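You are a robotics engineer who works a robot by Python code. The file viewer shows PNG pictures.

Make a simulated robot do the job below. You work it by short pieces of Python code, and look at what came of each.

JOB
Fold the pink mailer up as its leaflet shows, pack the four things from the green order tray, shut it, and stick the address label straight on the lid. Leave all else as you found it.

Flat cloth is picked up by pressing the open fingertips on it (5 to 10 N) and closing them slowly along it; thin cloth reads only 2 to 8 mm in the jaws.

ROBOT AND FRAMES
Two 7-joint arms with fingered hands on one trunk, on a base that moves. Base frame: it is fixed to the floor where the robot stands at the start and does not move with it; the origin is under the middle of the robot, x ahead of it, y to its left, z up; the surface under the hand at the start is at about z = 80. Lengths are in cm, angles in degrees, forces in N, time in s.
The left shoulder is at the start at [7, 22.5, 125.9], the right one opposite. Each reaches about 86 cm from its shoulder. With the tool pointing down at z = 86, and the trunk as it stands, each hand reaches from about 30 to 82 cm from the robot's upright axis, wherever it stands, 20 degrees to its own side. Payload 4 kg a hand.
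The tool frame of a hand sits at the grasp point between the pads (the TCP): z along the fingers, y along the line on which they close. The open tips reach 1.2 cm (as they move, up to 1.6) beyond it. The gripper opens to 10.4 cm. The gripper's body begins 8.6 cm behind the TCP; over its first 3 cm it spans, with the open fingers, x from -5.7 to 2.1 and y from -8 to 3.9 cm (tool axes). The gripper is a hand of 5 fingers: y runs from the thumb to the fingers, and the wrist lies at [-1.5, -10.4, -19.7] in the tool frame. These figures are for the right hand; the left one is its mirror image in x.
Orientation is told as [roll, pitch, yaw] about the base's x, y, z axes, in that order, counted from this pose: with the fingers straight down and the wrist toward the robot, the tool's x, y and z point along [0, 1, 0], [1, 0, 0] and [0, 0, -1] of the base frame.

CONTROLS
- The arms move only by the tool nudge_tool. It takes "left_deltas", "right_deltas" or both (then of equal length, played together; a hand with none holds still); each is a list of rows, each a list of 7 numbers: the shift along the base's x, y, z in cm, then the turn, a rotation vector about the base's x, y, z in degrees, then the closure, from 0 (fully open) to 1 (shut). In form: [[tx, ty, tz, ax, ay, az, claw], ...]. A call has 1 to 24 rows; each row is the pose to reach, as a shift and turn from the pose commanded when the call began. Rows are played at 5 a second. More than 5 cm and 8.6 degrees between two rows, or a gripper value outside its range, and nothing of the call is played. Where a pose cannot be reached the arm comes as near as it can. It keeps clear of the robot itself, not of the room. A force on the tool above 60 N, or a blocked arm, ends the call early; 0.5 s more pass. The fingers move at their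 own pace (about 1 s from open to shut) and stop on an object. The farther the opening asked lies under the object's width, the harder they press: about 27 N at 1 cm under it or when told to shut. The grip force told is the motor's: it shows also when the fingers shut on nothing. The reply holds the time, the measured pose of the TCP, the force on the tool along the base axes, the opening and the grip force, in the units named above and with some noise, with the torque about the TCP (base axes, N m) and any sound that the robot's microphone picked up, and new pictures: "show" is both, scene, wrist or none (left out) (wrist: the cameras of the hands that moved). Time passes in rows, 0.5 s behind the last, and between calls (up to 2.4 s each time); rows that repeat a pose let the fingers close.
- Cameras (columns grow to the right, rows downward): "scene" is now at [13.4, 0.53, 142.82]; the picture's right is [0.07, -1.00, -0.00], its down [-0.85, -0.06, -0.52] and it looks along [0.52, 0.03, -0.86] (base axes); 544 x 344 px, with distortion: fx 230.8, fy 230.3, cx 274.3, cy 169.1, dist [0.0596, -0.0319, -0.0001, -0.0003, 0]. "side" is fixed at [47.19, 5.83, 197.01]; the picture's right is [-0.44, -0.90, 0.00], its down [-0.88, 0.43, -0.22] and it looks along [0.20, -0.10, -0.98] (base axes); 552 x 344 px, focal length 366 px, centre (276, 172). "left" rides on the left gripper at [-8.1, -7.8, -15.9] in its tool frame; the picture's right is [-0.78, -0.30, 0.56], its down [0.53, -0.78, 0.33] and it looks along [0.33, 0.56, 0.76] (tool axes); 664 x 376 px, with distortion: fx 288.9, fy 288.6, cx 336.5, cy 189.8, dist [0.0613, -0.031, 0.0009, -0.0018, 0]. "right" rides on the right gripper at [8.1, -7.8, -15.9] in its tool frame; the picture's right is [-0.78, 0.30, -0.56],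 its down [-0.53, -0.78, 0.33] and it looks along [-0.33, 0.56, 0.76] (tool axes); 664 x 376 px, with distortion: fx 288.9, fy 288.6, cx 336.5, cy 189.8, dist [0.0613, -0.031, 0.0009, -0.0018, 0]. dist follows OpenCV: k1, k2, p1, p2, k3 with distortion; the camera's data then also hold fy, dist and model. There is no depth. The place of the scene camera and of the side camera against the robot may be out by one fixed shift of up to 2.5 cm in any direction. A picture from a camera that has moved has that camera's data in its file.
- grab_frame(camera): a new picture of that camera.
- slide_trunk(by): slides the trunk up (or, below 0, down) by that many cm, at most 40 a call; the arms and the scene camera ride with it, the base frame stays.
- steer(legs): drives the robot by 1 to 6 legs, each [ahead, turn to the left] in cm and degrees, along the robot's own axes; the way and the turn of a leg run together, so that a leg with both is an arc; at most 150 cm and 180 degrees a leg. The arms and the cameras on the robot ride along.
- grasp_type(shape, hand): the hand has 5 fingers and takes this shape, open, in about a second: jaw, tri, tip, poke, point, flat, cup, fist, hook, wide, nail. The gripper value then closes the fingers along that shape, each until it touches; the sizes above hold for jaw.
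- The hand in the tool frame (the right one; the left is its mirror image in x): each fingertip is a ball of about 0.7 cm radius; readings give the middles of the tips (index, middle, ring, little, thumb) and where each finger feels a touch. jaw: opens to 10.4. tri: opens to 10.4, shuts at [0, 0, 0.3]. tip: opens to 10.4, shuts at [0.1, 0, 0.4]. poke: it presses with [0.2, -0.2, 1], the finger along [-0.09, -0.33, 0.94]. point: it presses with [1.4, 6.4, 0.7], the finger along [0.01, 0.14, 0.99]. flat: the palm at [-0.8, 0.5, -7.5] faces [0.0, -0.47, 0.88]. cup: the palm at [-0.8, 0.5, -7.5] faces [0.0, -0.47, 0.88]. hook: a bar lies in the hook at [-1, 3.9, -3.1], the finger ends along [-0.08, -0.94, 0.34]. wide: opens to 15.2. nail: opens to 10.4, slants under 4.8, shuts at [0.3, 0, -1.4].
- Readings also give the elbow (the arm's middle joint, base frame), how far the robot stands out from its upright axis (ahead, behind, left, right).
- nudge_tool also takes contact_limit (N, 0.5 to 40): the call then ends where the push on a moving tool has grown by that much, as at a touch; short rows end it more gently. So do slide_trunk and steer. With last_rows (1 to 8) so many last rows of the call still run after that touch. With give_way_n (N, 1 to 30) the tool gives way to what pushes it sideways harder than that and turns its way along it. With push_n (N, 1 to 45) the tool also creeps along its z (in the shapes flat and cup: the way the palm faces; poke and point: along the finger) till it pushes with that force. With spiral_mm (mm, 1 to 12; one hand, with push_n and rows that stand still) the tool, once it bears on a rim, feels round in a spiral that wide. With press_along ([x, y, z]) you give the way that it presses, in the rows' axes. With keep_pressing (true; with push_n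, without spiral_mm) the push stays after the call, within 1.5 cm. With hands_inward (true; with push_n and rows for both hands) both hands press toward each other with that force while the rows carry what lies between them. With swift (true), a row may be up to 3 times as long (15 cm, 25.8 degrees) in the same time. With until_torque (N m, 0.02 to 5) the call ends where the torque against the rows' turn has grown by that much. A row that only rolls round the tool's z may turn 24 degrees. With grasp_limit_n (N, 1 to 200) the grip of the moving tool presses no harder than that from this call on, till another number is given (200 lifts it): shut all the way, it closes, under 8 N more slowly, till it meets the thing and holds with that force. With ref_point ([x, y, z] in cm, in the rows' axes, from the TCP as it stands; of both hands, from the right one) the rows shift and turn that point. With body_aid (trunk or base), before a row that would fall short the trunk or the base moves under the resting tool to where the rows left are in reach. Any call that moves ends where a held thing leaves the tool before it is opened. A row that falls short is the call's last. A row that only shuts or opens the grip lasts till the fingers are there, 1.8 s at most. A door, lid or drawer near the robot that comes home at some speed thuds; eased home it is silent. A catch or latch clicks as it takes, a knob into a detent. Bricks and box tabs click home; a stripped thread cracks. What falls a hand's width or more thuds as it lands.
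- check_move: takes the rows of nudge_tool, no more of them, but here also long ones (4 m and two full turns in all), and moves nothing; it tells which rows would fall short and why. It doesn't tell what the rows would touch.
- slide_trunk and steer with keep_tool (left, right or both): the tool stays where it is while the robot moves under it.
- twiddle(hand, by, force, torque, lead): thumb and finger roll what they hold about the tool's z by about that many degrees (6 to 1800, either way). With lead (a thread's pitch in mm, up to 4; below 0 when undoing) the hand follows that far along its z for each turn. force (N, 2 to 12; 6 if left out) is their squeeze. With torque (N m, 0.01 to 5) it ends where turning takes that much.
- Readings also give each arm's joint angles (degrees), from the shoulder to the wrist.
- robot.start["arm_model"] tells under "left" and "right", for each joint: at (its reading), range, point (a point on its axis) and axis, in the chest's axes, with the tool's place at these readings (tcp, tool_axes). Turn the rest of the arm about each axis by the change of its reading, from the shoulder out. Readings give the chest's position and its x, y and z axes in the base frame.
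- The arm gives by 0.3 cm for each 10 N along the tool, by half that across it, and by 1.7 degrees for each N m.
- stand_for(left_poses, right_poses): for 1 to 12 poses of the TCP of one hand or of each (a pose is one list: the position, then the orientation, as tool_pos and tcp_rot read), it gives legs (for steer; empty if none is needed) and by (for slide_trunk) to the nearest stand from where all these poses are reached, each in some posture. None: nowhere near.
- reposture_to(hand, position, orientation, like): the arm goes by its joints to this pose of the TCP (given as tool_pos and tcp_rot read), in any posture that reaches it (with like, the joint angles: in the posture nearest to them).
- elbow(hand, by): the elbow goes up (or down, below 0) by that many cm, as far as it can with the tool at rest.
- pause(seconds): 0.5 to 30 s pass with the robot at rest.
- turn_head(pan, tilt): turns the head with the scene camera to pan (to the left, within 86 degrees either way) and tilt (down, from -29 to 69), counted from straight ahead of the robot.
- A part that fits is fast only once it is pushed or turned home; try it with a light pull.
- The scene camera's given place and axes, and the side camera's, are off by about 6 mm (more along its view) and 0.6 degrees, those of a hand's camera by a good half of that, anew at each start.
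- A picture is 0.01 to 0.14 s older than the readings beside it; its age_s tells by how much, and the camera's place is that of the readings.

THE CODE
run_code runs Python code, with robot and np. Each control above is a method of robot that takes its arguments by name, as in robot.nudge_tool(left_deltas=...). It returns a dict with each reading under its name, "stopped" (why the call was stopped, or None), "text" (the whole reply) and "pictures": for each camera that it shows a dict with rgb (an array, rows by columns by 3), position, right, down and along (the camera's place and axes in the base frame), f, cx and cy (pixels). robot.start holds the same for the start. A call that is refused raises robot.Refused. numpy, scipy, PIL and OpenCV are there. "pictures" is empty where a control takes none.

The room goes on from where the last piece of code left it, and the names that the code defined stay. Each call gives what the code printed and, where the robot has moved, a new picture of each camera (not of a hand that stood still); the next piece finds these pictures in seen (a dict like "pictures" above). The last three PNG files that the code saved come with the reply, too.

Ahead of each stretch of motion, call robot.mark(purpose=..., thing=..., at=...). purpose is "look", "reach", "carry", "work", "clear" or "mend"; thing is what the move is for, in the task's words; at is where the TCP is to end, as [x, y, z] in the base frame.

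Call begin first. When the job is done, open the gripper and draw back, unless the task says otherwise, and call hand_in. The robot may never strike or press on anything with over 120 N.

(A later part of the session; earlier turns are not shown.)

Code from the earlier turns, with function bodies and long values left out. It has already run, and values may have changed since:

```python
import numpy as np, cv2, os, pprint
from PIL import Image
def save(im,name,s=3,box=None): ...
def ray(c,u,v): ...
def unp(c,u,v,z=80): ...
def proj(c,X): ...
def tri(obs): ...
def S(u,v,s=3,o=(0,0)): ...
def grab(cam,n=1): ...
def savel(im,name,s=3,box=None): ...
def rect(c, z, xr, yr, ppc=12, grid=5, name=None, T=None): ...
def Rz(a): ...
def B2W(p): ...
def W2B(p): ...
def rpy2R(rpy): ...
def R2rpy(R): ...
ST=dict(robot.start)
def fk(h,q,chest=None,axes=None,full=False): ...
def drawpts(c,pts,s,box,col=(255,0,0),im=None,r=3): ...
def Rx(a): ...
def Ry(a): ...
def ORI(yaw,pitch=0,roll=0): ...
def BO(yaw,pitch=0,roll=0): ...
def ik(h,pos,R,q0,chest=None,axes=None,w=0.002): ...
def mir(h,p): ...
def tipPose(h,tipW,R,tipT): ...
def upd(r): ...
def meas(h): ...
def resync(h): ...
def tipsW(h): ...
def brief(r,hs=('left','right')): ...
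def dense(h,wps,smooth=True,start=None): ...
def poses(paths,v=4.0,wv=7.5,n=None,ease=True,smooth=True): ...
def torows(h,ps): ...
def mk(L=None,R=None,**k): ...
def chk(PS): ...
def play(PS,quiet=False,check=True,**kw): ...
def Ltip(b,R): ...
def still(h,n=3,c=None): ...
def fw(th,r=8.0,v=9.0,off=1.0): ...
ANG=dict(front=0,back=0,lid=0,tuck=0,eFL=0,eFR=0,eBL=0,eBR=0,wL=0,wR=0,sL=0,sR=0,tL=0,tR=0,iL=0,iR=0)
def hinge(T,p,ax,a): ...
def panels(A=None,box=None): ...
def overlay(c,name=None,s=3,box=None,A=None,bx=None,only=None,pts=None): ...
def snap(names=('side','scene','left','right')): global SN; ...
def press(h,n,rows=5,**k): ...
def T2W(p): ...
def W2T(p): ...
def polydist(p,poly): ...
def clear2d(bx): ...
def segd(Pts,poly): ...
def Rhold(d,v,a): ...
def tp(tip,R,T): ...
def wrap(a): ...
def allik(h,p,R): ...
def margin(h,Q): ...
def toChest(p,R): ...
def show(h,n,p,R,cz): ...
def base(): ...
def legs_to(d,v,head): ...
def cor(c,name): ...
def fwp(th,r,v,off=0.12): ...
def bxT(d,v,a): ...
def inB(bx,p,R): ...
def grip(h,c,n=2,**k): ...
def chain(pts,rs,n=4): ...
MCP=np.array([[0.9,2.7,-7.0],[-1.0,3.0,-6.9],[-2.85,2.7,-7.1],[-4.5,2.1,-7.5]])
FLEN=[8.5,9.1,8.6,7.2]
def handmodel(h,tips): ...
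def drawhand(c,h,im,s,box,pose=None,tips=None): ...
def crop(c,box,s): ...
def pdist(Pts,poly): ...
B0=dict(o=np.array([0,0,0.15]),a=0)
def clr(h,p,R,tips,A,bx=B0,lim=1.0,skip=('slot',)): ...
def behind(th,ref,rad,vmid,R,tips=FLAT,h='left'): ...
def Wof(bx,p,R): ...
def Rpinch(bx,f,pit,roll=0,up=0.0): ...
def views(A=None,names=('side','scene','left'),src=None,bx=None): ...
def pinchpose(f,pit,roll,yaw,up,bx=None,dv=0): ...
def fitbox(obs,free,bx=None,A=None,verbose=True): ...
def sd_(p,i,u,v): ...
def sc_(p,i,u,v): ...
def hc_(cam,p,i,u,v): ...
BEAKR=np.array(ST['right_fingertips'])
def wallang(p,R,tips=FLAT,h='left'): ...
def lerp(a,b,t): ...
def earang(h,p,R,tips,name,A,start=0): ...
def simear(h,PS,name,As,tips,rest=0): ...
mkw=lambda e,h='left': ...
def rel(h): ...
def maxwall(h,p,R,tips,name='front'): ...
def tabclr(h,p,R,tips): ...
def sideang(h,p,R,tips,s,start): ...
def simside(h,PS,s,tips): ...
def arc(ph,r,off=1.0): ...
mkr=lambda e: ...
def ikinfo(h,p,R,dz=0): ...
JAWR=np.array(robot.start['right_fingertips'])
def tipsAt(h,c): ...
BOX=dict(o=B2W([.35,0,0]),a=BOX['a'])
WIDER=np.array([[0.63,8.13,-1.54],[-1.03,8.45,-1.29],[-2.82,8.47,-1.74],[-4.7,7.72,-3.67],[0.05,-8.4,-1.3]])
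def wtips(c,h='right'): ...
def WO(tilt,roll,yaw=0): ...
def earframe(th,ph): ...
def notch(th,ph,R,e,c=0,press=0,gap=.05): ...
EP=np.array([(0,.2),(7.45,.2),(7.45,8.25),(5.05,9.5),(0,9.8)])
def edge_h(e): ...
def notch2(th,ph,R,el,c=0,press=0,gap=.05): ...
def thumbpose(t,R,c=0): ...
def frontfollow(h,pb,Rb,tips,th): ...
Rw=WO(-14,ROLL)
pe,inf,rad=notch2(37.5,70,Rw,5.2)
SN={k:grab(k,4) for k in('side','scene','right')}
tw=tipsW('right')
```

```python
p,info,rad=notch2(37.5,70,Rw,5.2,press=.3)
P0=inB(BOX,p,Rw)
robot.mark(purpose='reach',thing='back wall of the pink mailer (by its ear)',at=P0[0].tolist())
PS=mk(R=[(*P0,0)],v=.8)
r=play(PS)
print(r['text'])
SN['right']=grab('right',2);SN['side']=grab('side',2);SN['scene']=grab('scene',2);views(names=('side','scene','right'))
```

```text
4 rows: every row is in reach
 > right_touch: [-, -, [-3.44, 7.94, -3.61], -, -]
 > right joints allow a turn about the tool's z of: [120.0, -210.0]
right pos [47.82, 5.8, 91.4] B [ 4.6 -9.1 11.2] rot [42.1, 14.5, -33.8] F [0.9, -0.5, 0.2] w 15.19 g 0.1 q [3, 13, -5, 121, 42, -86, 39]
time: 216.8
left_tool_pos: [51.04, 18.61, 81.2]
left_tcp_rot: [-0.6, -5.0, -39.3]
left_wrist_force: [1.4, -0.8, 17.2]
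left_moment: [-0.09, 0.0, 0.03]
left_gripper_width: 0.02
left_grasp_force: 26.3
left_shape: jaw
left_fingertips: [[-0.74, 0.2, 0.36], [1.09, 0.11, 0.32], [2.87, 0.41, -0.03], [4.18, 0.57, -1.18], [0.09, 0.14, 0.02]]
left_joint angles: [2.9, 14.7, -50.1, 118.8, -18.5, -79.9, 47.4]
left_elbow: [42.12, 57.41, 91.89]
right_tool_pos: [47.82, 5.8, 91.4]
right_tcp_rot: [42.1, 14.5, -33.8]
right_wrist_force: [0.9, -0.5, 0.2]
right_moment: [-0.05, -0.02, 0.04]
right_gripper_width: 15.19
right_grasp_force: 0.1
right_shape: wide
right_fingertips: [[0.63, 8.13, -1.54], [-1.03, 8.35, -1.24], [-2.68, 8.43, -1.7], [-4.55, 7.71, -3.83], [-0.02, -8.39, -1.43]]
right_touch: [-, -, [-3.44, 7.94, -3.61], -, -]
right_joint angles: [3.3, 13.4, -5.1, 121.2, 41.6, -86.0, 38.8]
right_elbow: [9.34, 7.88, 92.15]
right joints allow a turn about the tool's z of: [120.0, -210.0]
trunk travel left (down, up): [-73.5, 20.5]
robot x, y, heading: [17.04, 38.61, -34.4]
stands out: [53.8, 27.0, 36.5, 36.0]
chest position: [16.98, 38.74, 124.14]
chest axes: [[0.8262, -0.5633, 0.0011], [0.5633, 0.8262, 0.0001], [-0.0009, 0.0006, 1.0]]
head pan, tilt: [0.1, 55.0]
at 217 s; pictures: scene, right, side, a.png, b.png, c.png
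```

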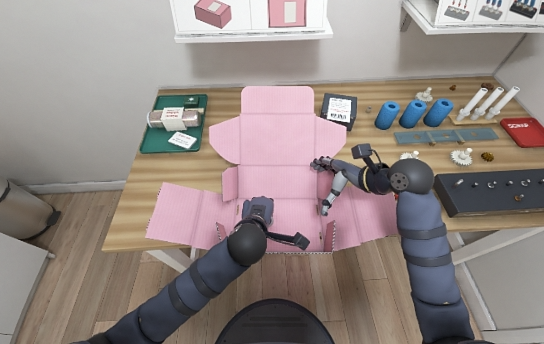

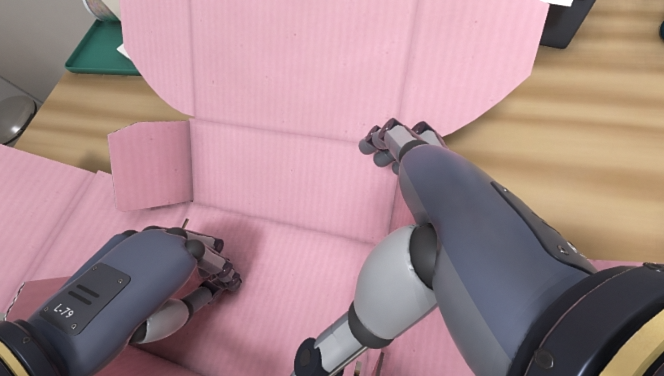

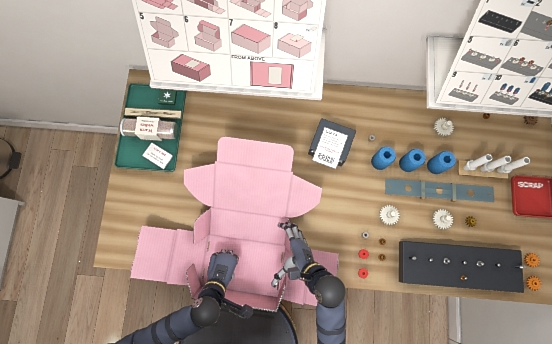

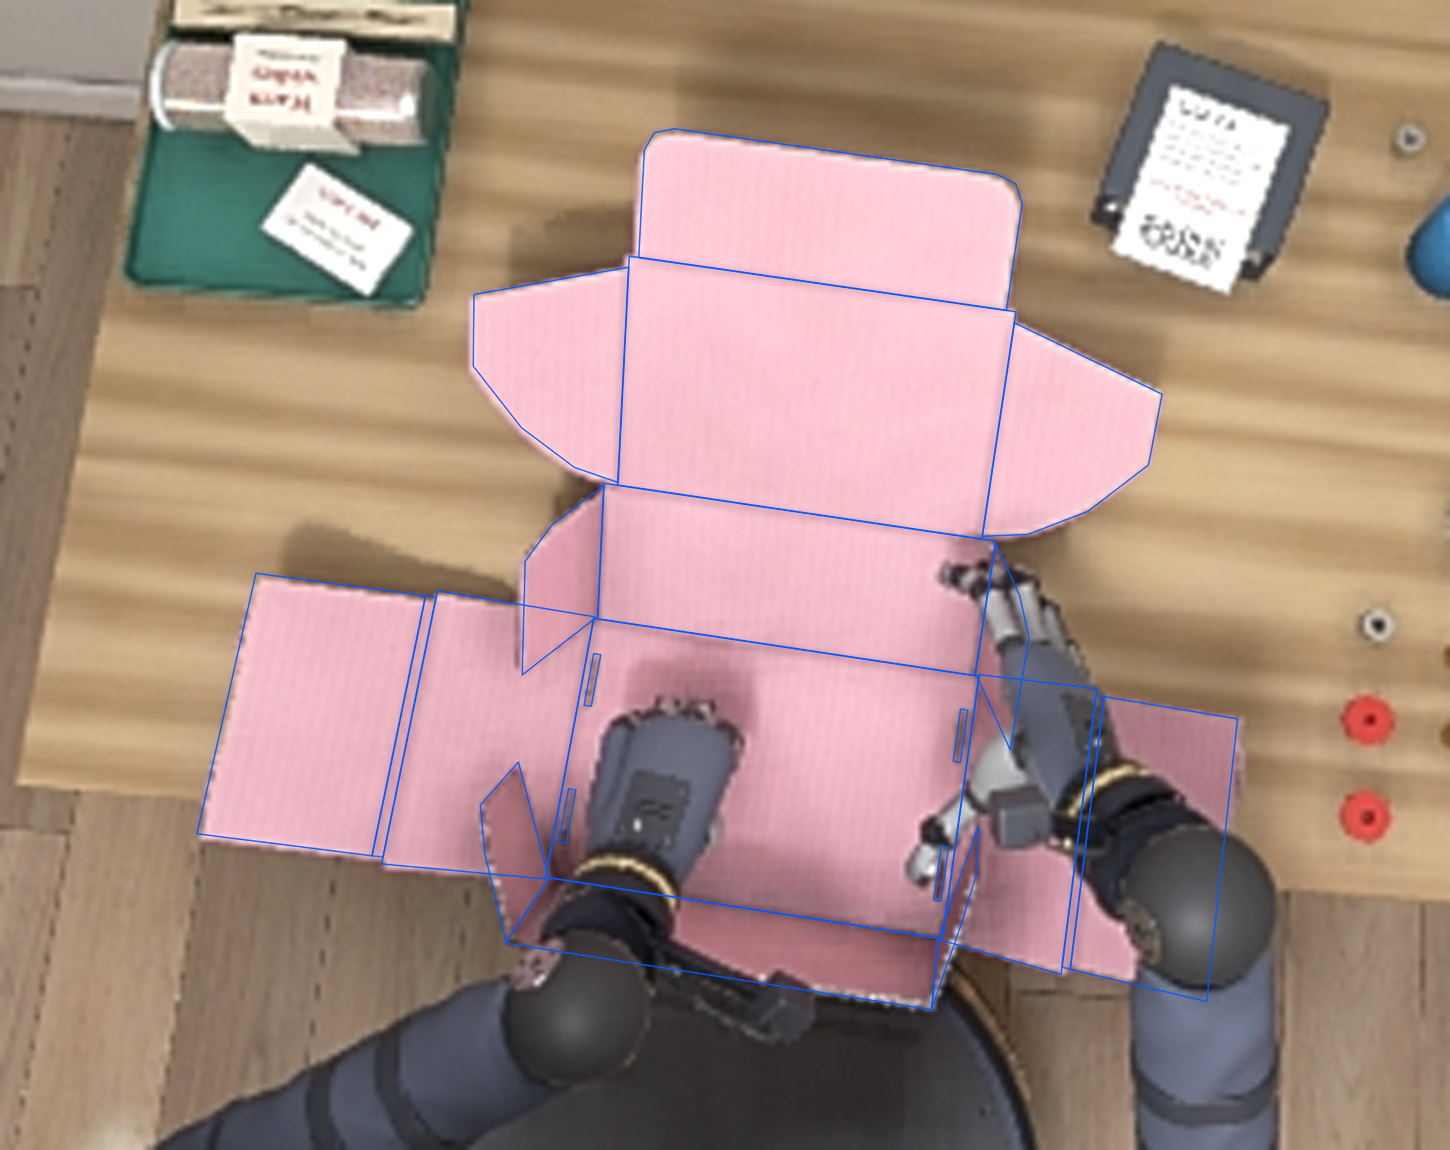

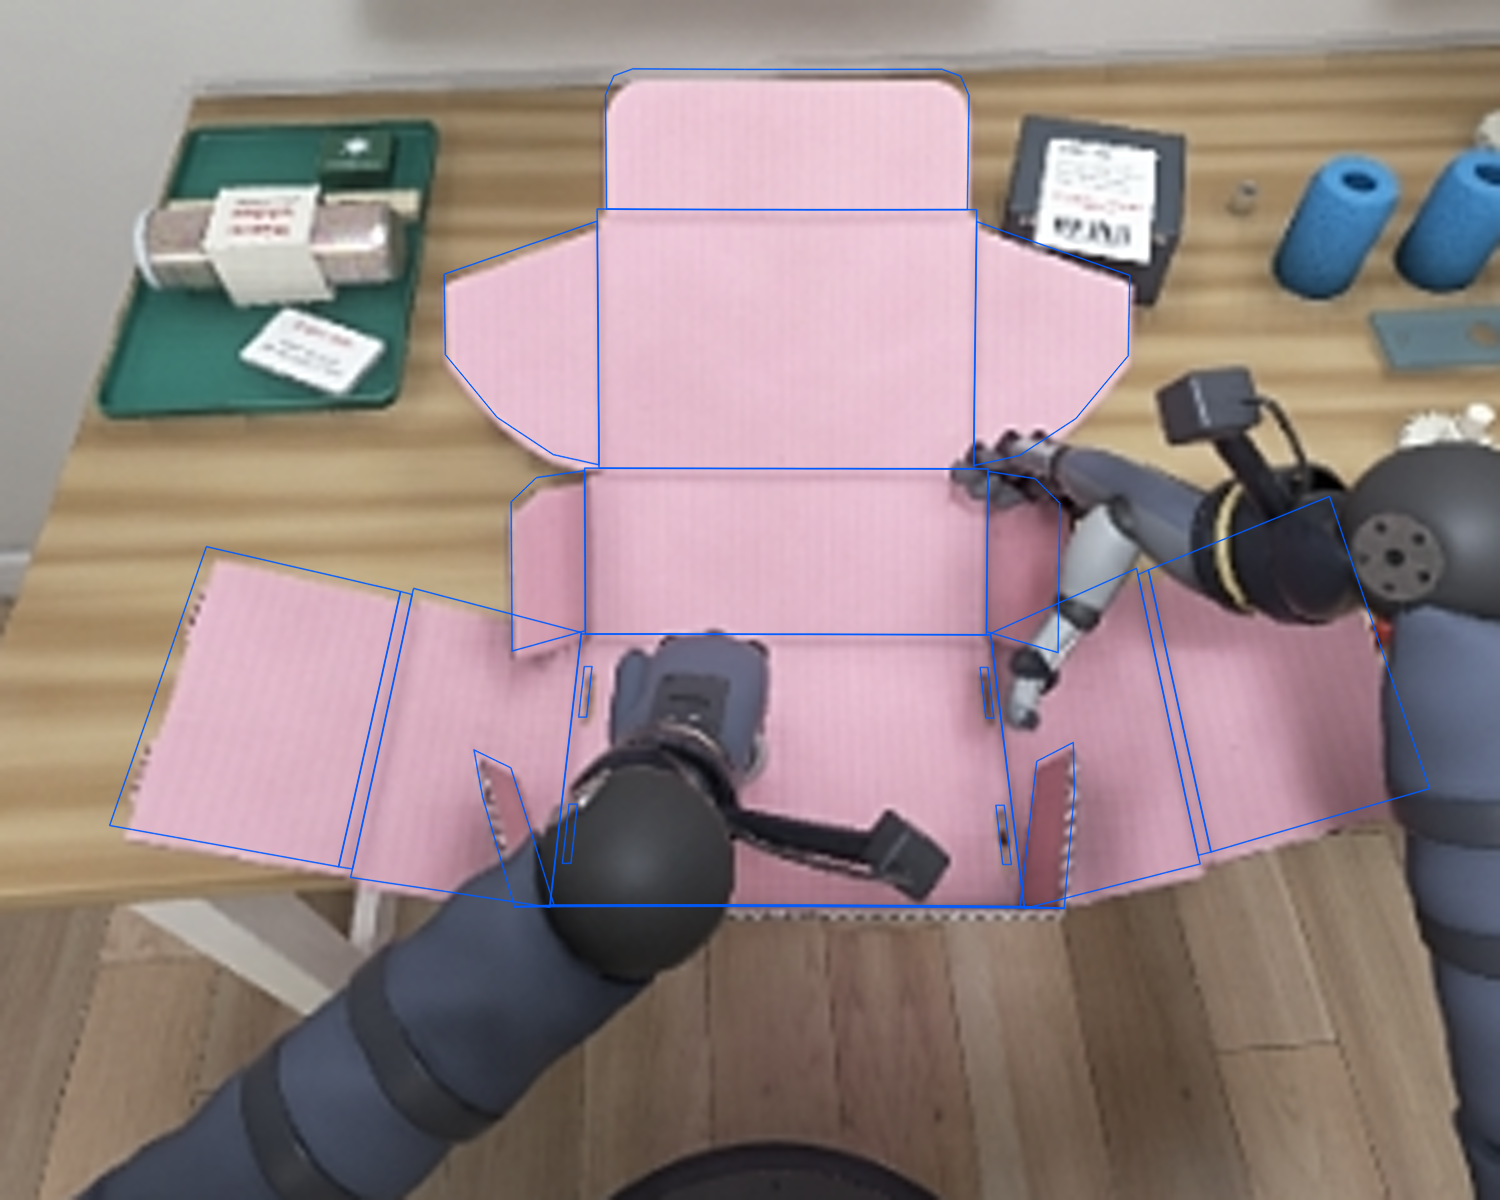

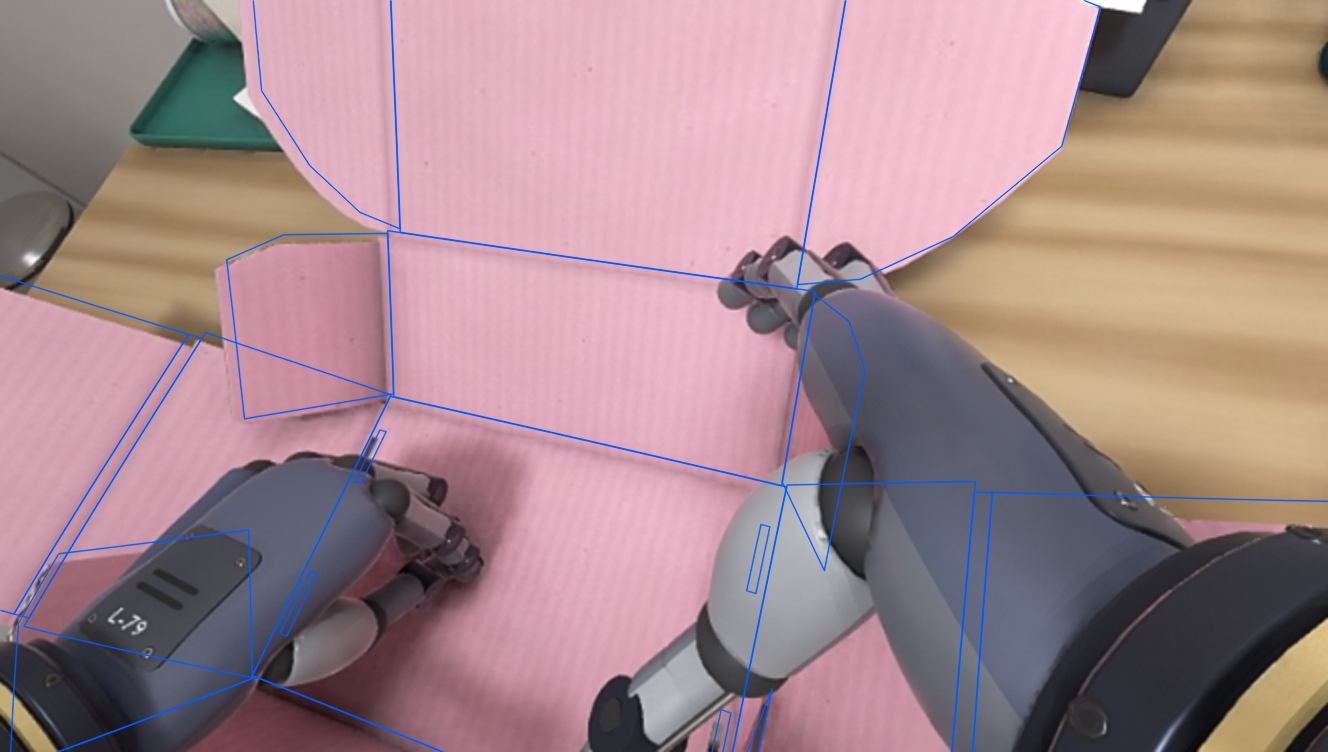

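```python
def touchinfo(h='right',th=None,ph=None):
    pb,Rb=rel(h)
    for n,t in zip(('index','middle','ring','little','thumb'),ST[h+'_touch']):
        if t is None: continue
        q=pb+Rb@np.array(t);s=''
        if th is not None:
            o,w,ed,out=earframe(th,ph);s=' ear e,h,out',np.round([(q-o)@ed,(q-o)@w,(q-o)@out],2)
        print(n,t,'box',q.round(2),s)
    print('F box',(Rz(-BOX['a'])@np.array(ST[h+'_wrist_force'])).round(1))
touchinfo('right',37.5,70)
print(ST['right_touch'])
pb,Rb=rel('right');print((np.array(ST['right_fingertips'])@Rb.T+pb).round(2))
o,w,ed,out=earframe(37.5,70)
for t in (np.array(ST['right_fingertips'])@Rb.T+pb): print(np.round([(t-o)@ed,(t-o)@w,(t-o)@out],2))
print(EP)
```

```text
ring [-3.44, 7.94, -3.61] box [ 12.42 -14.01   9.62] (' ear e,h,out', array([5.2 , 9.38, 0.24]))
F box [1.  0.1 0.2]
[None, None, [-3.44, 7.94, -3.61], None, None]
[[ 12.86  -9.59  10.73]
 [ 12.75 -10.63   9.38]
 [ 12.65 -12.16   8.62]
 [ 12.06 -14.98   9.12]
 [ -3.26 -10.15  14.36]]
[ 4.26 10.41 -4.11]
[ 3.68  9.5  -2.8 ]
[ 3.69  8.96 -1.17]
[5.36 8.79 1.22]
[16.39 -0.17 -7.93]
[[0.   0.2 ]
 [7.45 0.2 ]
 [7.45 8.25]
 [5.05 9.5 ]
 [0.   9.8 ]]
at 217 s; pictures: none, as the robot has not moved
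```

```python
def dragpose(th,press,dv=0):
    ph=np.interp(th,[37.5,55,72,90],[70,76,84,89]);t=np.interp(th,[37.5,55,72,90],[-14,-8,-3,2])
    R=WO(t,42);p,i,rad=notch2(th,ph,R,5.2,press=press);return (*inB(BOX,p+[0,dv,0],R),0)
W=[dragpose(38.5,.75),dragpose(44,.8),dragpose(50,.8)]
robot.mark(purpose='work',thing='back wall of the pink mailer',at=W[-1][0].tolist())
PS=mk(R=W,v=.7)
r=play(PS)
touchinfo('right',50,74)
print(ST['right_fingertips'])
SN['right']=grab('right',2);SN['side']=grab('side',2);SN['scene']=grab('scene',2);views({'back':50,'eBR':74},names=('side','scene','right'))
```

```text
6 rows: every row is in reach
 > right_touch: [-, -, [-3.53, 7.94, -4.04], [-4.18, 6.32, -4.62], -]
 > right joints allow a turn about the tool's z of: [50.0, -220.0]
right pos [46.08, 7.59, 91.15] B [ 2.1 -8.6 11. ] rot [42.0, 10.0, -34.1] F [0.4, 0.6, 1.4] w 15.19 g 0.0 q [-4, 13, -5, 127, 39, -81, 37]
ring [-3.53, 7.94, -4.04] box [ 10.1  -13.9   10.25] (' ear e,h,out', array([5.18, 9.19, 0.5 ]))
little [-4.18, 6.32, -4.62] box [  8.51 -14.78  10.53] (' ear e,h,out', array([6.76, 8.38, 0.95]))
F box [-0.   0.7  1.4]
[[0.63, 8.13, -1.54], [-1.03, 8.35, -1.24], [-2.66, 8.32, -1.71], [-4.55, 7.71, -3.83], [-0.02, -8.39, -1.43]]
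at 219 s; pictures: scene, right, side, a.png, b.png, c.png
```

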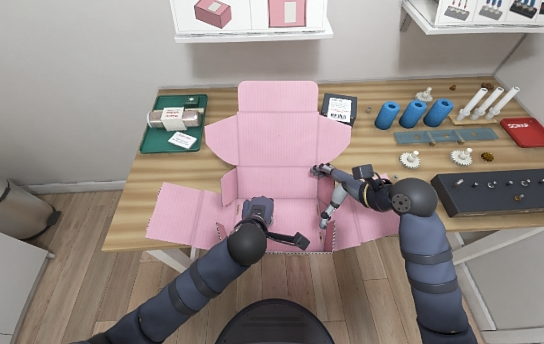

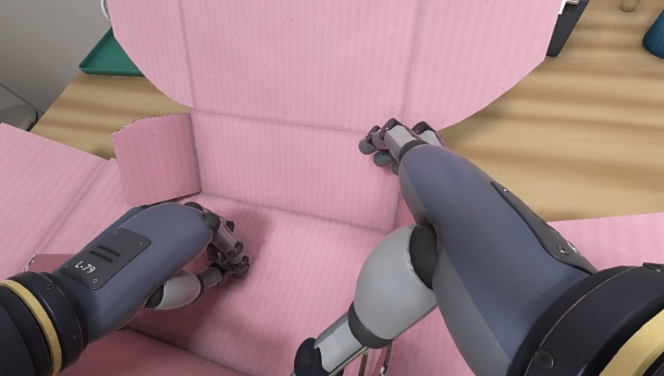

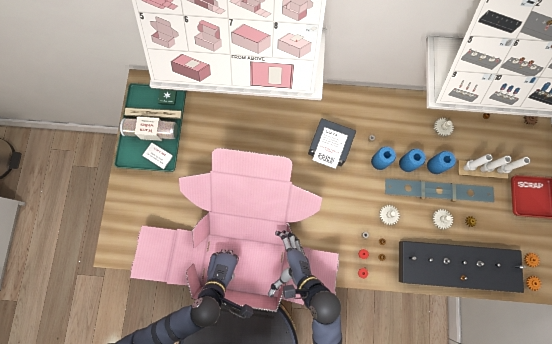

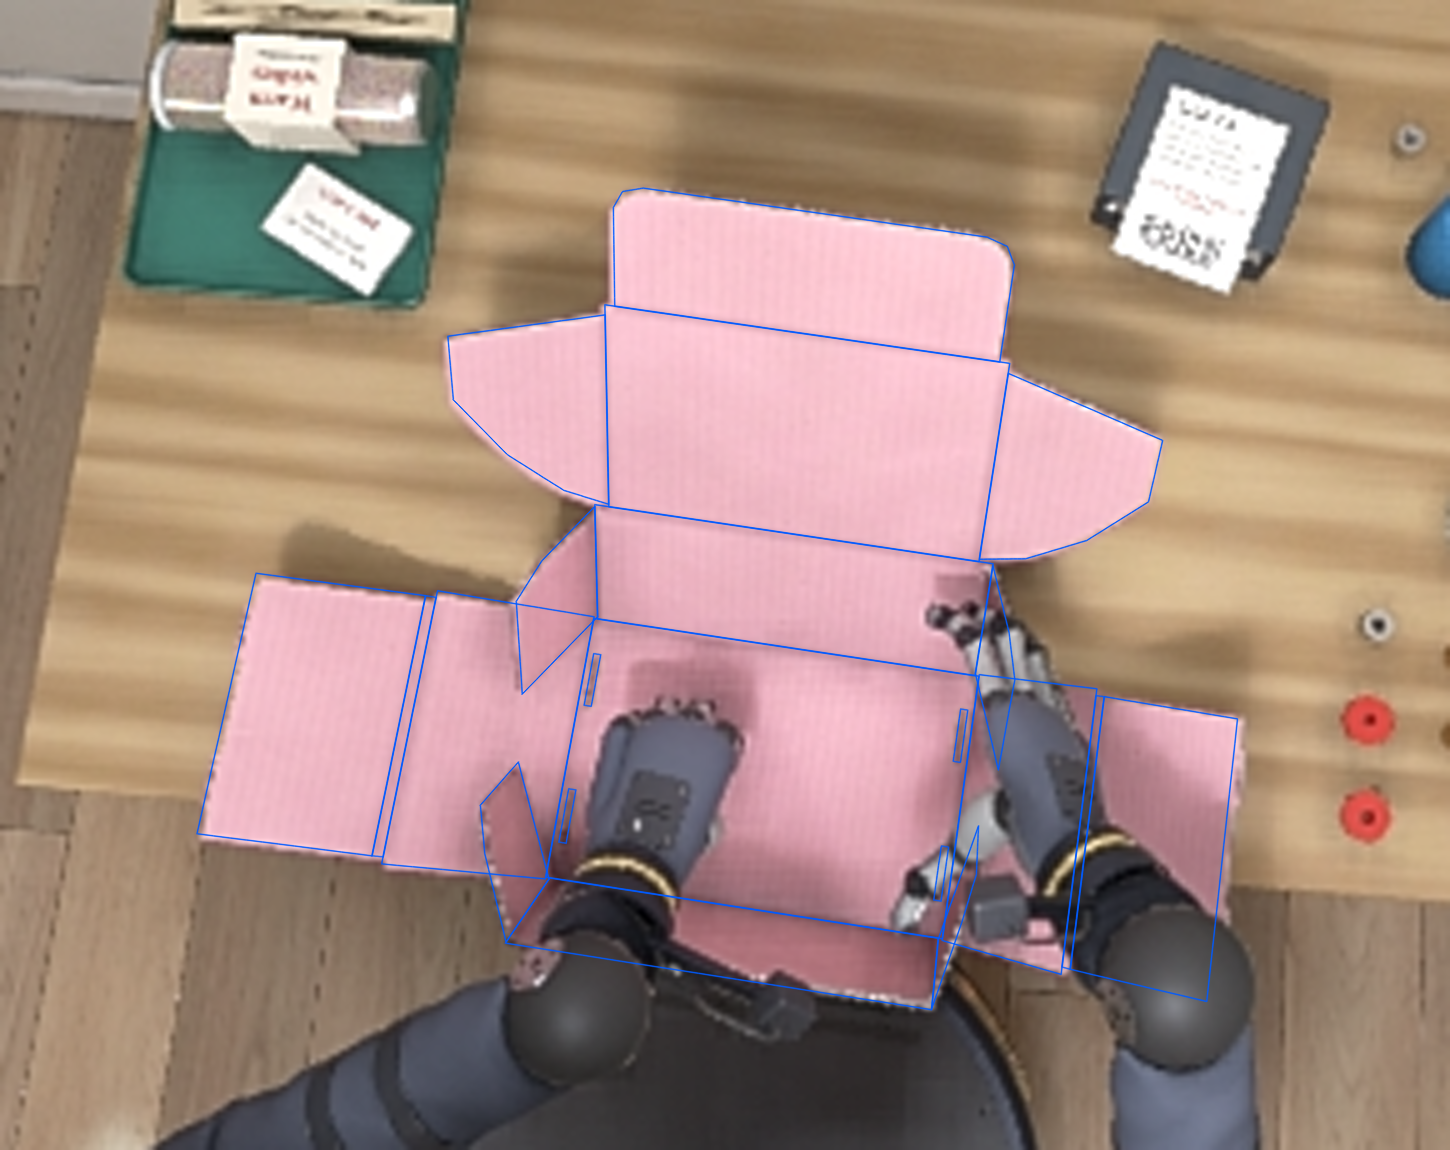

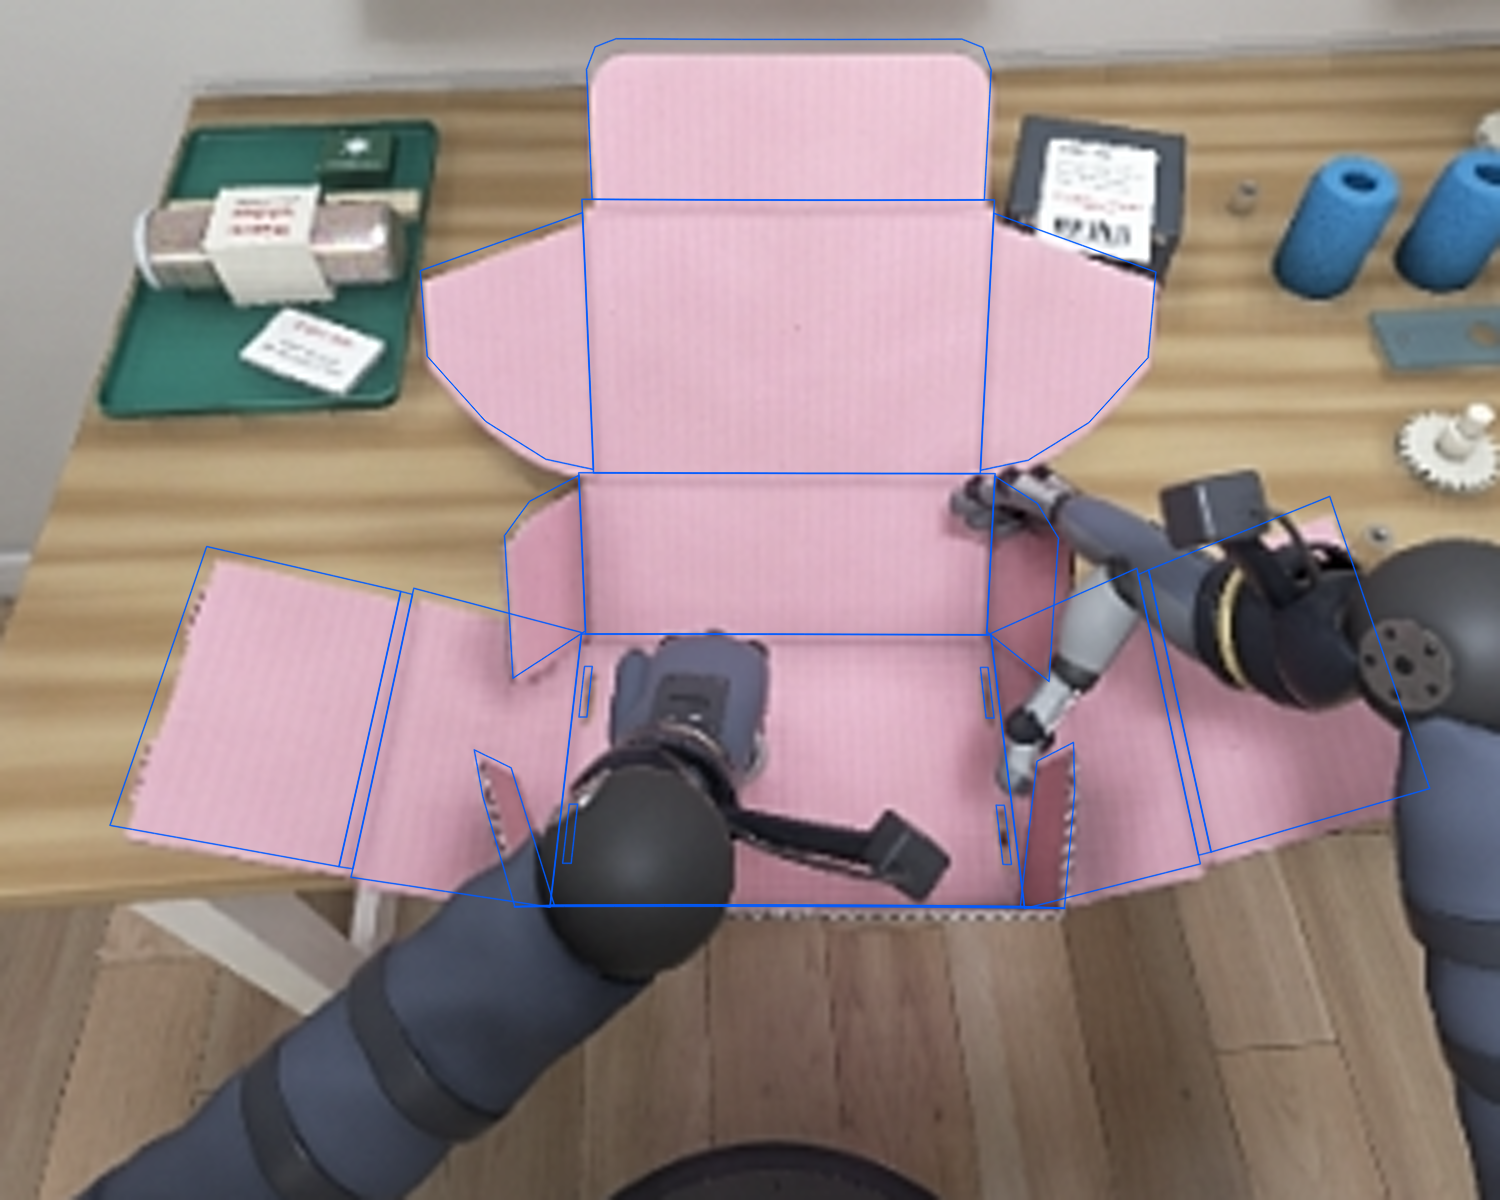

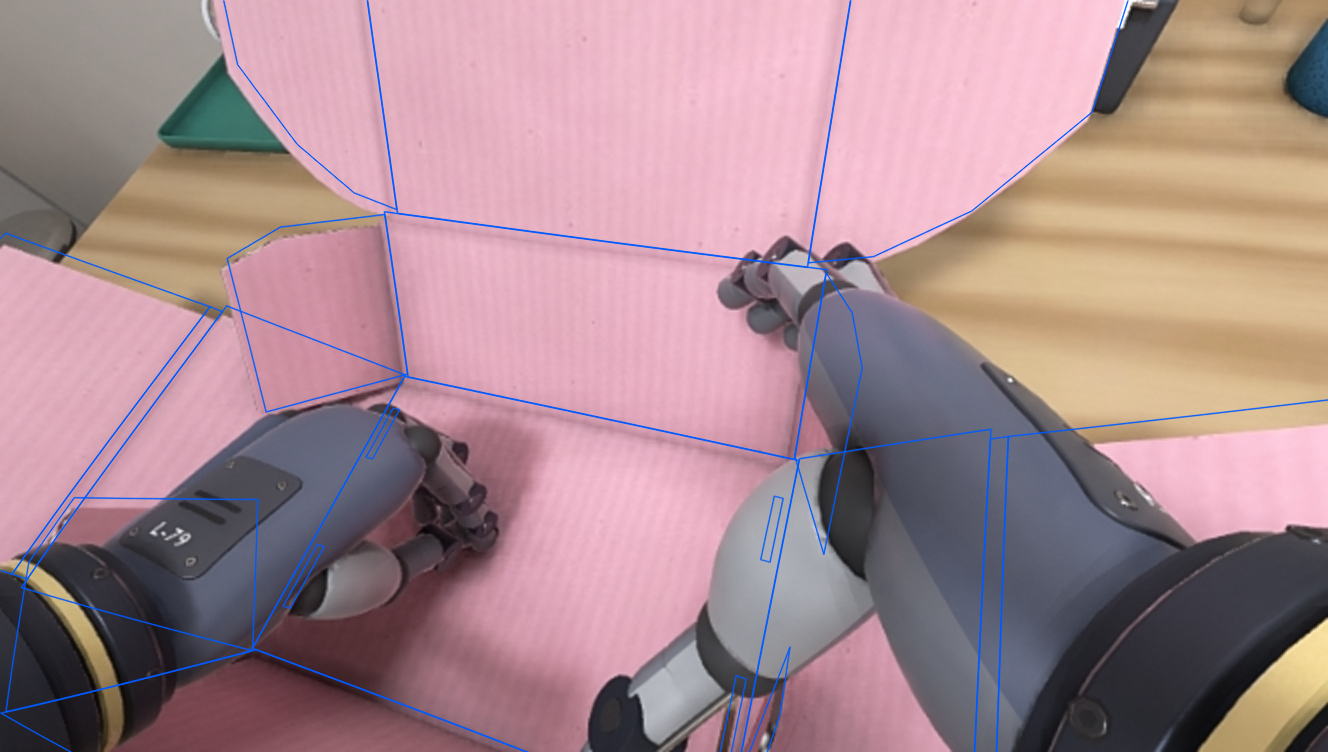

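```python
W=[dragpose(56,1.05,-.1),dragpose(63,1.2,-.15),dragpose(70,1.25,-.2)]
robot.mark(purpose='work',thing='back wall of the pink mailer',at=W[-1][0].tolist())
PS=mk(R=W,v=1.0)
r=play(PS)
touchinfo('right',70,80)
print(ST['right_fingertips'])
SN['right']=grab('right',2);SN['side']=grab('side',2);SN['scene']=grab('scene',2);views({'back':70,'eBR':78},names=('side','scene','right'))
```

```text
6 rows: every row is in reach
 > right_touch: [-, -, [-3.47, 7.92, -4.29], [-4.27, 7.83, -3.81], -]
 > right joints allow a turn about the tool's z of: [50.0, -220.0]
right pos [43.45, 10.13, 90.26] B [-1.5 -8.  10.1] rot [41.8, 3.2, -34.0] F [-0.6, -1.4, 4.0] w 15.19 g 0.2 q [-15, 13, -5, 134, 36, -71, 32]
ring [-3.47, 7.92, -4.29] box [  6.53 -13.4   10.55] (' ear e,h,out', array([5.03, 9.35, 0.53]))
little [-4.27, 7.83, -3.81] box [  6.39 -13.67   9.67] (' ear e,h,out', array([4.91, 8.47, 0.83]))
F box [ 0.3 -1.5  4. ]
[[0.63, 8.13, -1.54], [-1.03, 8.35, -1.24], [-2.79, 8.45, -1.67], [-4.62, 7.94, -3.99], [-0.02, -8.39, -1.43]]
at 221 s; pictures: scene, right, side, a.png, b.png, c.png
```

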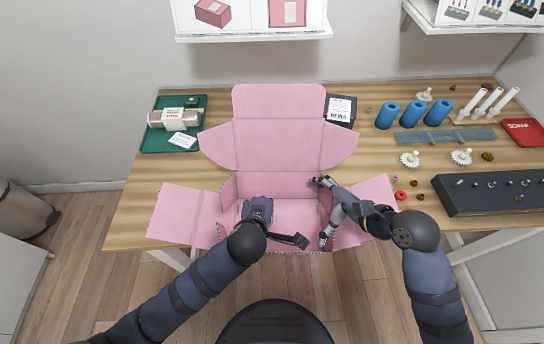

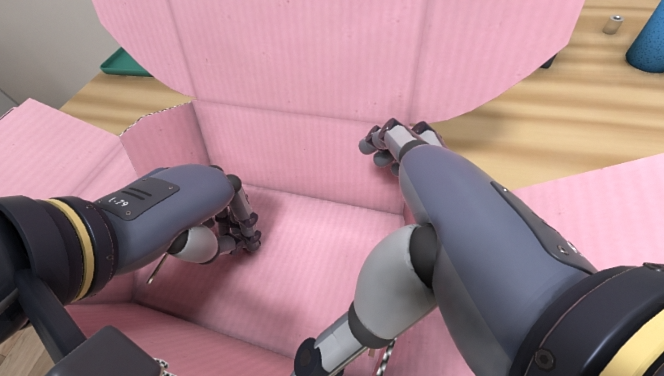

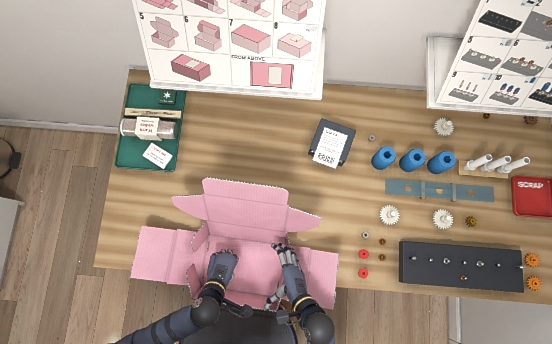

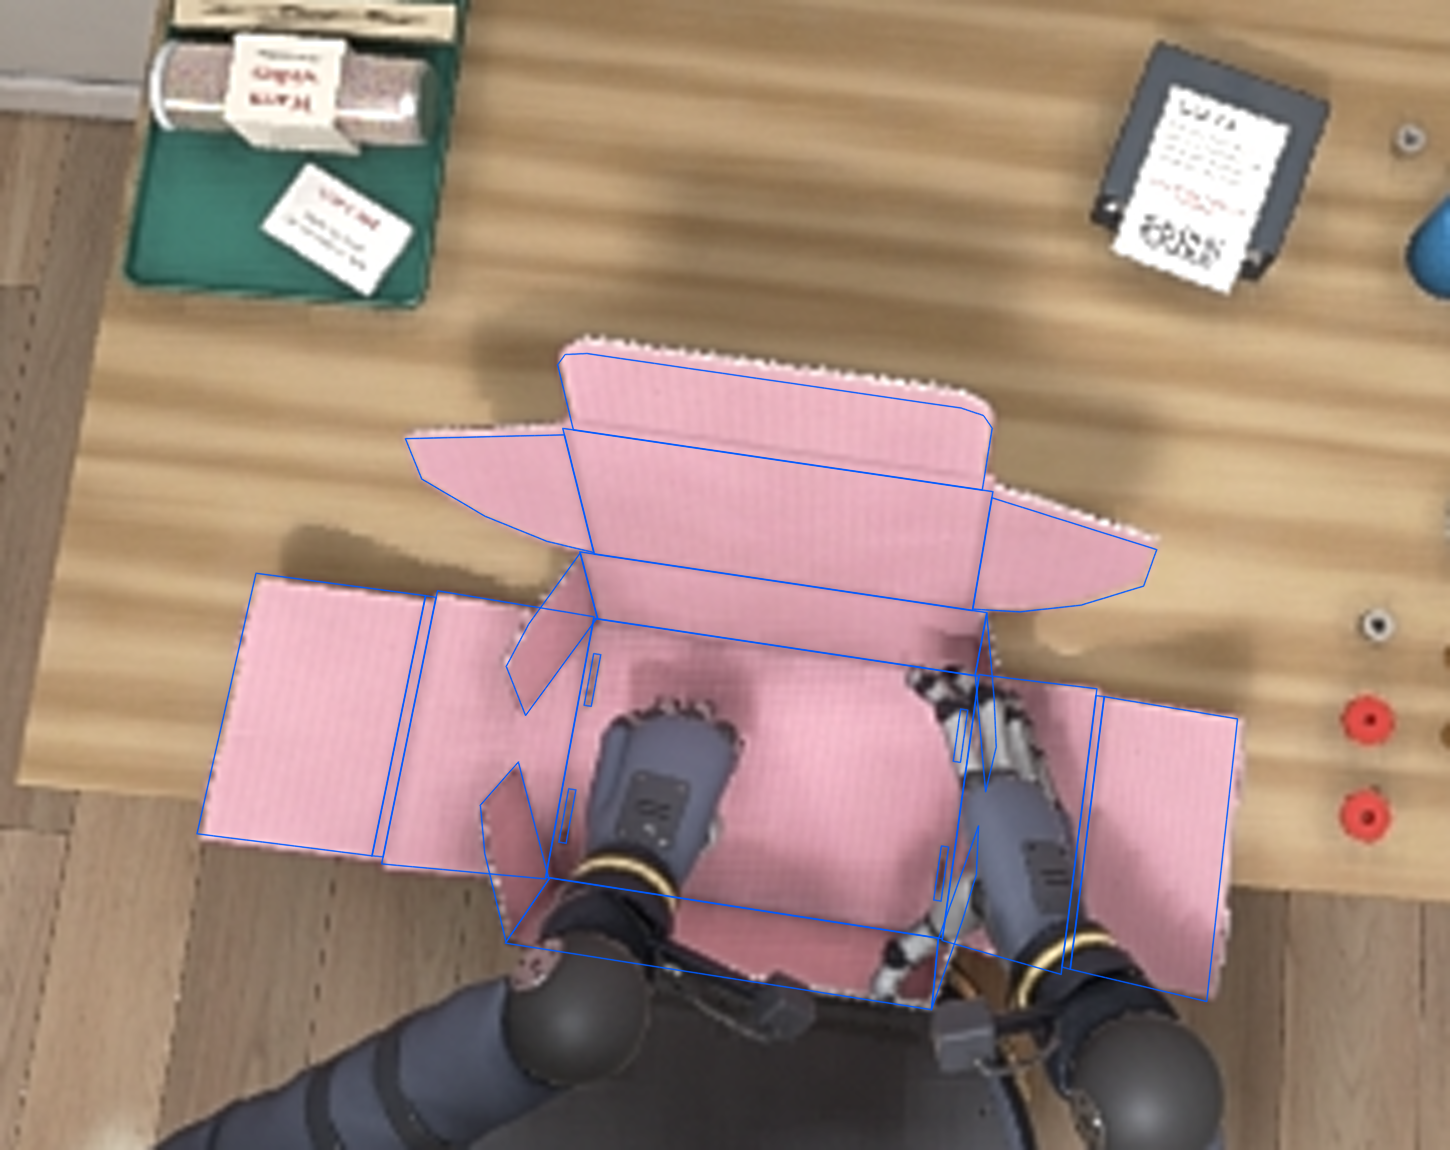

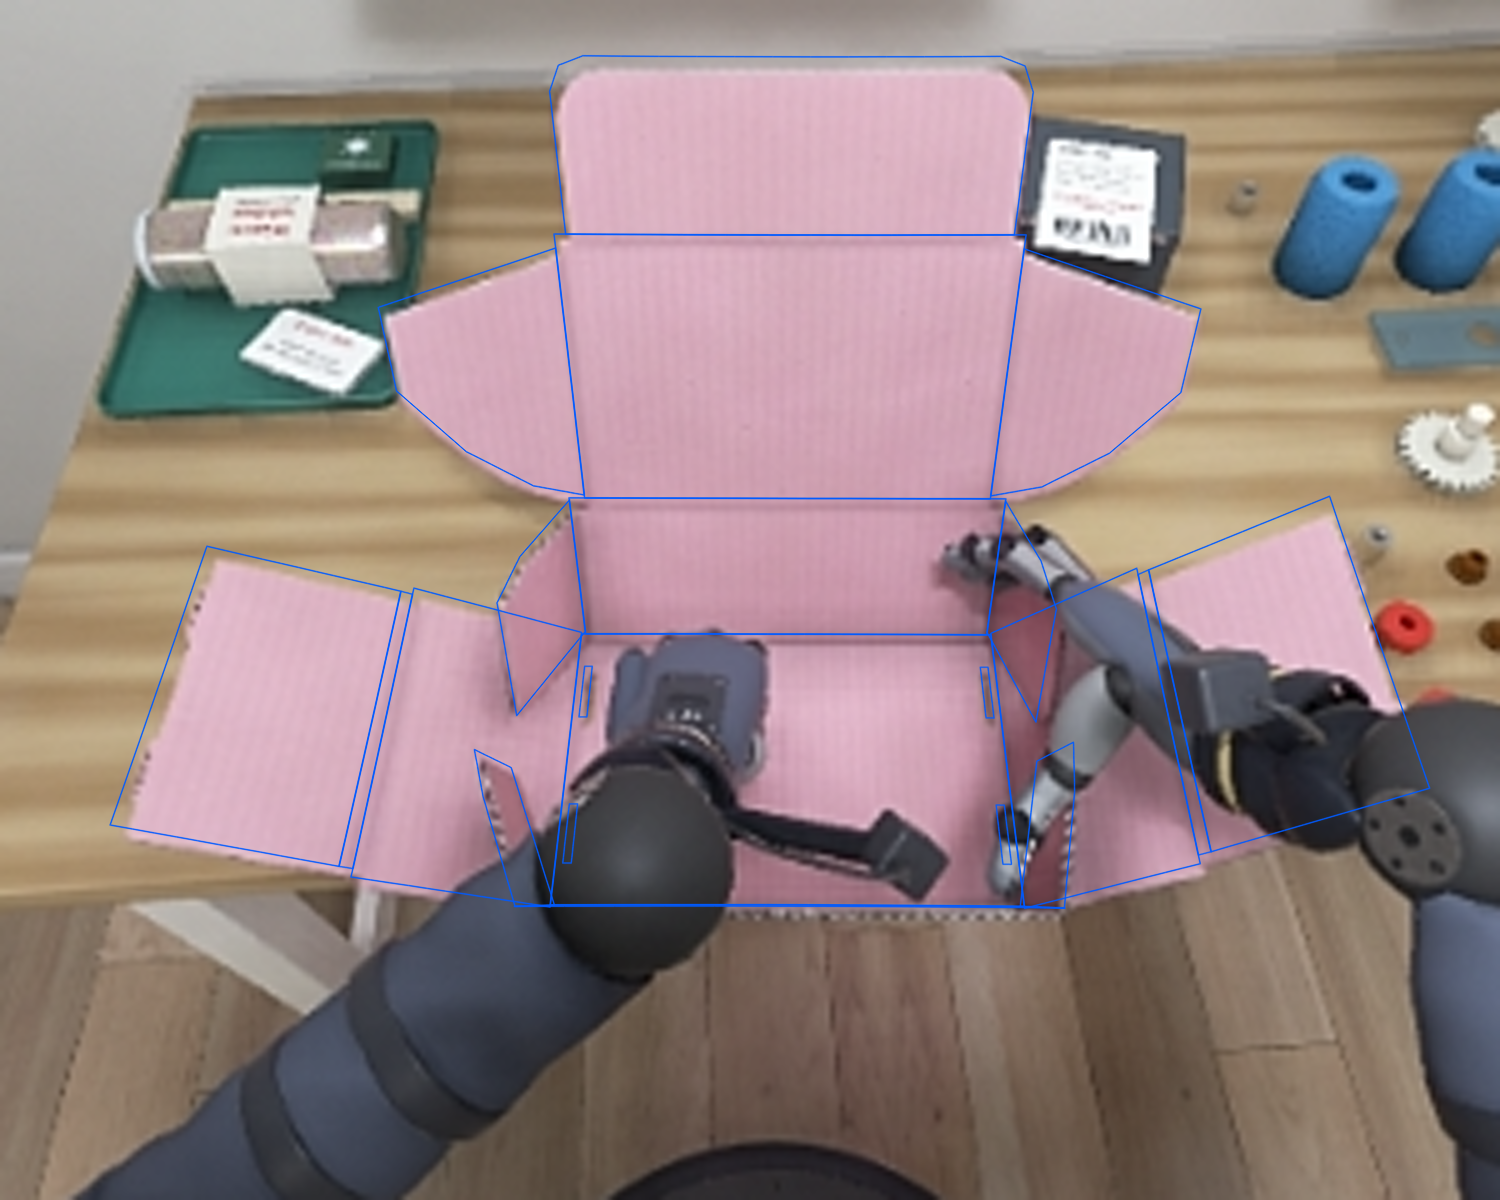

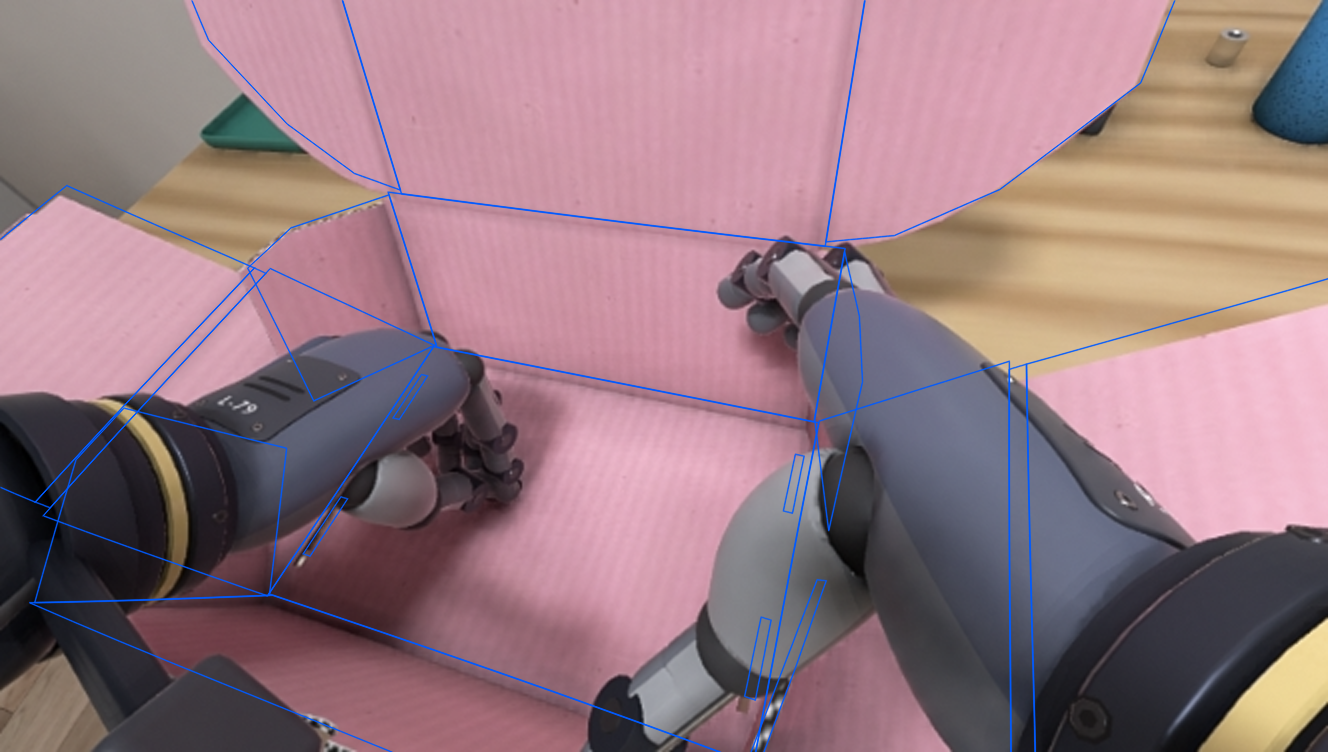

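```python
ANG.update(back=68.5,eBR=75)
print(MCP,FLEN);print(WIDER);print(JAWR);print(BEAKR)
def draw2d(items,name='a.png',rng=(-4,50,-2,36),s=14,cols=2):
    ims=[]
    for p,R,c,A,h in items:
        W_=int((rng[1]-rng[0])*s);H_=int((rng[3]-rng[2])*s);im=np.full((H_,W_,3),255,np.uint8)
        f=lambda v,z:(int((rng[1]-v)*s),int((rng[3]-z)*s))
        M,Lb=handmodel(h,wtips(c,h));X=M[:,:3]@R.T+p
        for x,r,l in zip(X,M[:,3],Lb):
            cv2.circle(im,f(x[1],x[2]),int(r*s),{'middle':(255,0,0),'thumb':(0,150,0),'little':(220,180,180),'cam':(200,200,255)}.get(l,(170,170,170)),1,cv2.LINE_AA)
        Pn=panels(A,B0)
        for n in('floor','sL','tL','iL','sR','tR','iR'):
            q=Pn[n];cv2.line(im,f(q[0,1],q[0,2]),f(q[1,1],q[1,2]),(0,0,255),3)
        cv2.line(im,f(rng[0],-.15),f(rng[1],-.15),(0,0,0),1)
        cv2.putText(im,str({k:int(v) for k,v in A.items()}),(5,15),0,.5,(0,0,0))
        ims.append(im)
    while len(ims)%cols: ims.append(ims[0]*0+255)
    Image.fromarray(np.vstack([np.hstack(ims[i:i+cols]) for i in range(0,len(ims),cols)])).save(name)
def Lth(t,pitch,c=0,yaw=-90): R=ORI(yaw,pitch);return (np.array(t,float)-R@wtips(c,'left')[4],R,c)
def Lmid(t,pitch,c=0,yaw=-90): R=ORI(yaw,pitch);return (np.array(t,float)-R@wtips(c,'left')[1],R,c)
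draw2d([(*Lth((2,32,8),78),{'sL':31},'left'),(*Lth((2,16,8.5),78),{'sL':72},'left'),(*Lth((0,13.2,8.5),78),{'sL':90},'left'),(*Lth((0,13.2,7),70),{'sL':90},'left')])
```

```text
[[ 0.9   2.7  -7.  ]
 [-1.    3.   -6.9 ]
 [-2.85  2.7  -7.1 ]
 [-4.5   2.1  -7.5 ]] [8.5, 9.1, 8.6, 7.2]
[[ 0.63  8.13 -1.54]
 [-1.03  8.45 -1.29]
 [-2.82  8.47 -1.74]
 [-4.7   7.72 -3.67]
 [ 0.05 -8.4  -1.3 ]]
[[ 0.63  5.82  0.32]
 [-1.06  5.91  0.36]
 [-2.82  5.9   0.11]
 [-4.33  5.71 -1.91]
 [ 0.03 -5.88  0.2 ]]
[[ 0.61  0.08  0.27]
 [-0.95  0.32  0.37]
 [-2.79  0.41 -0.03]
 [-4.09  0.55 -1.2 ]
 [-0.19 -0.13  0.12]]
at 221 s; pictures: a.png
```

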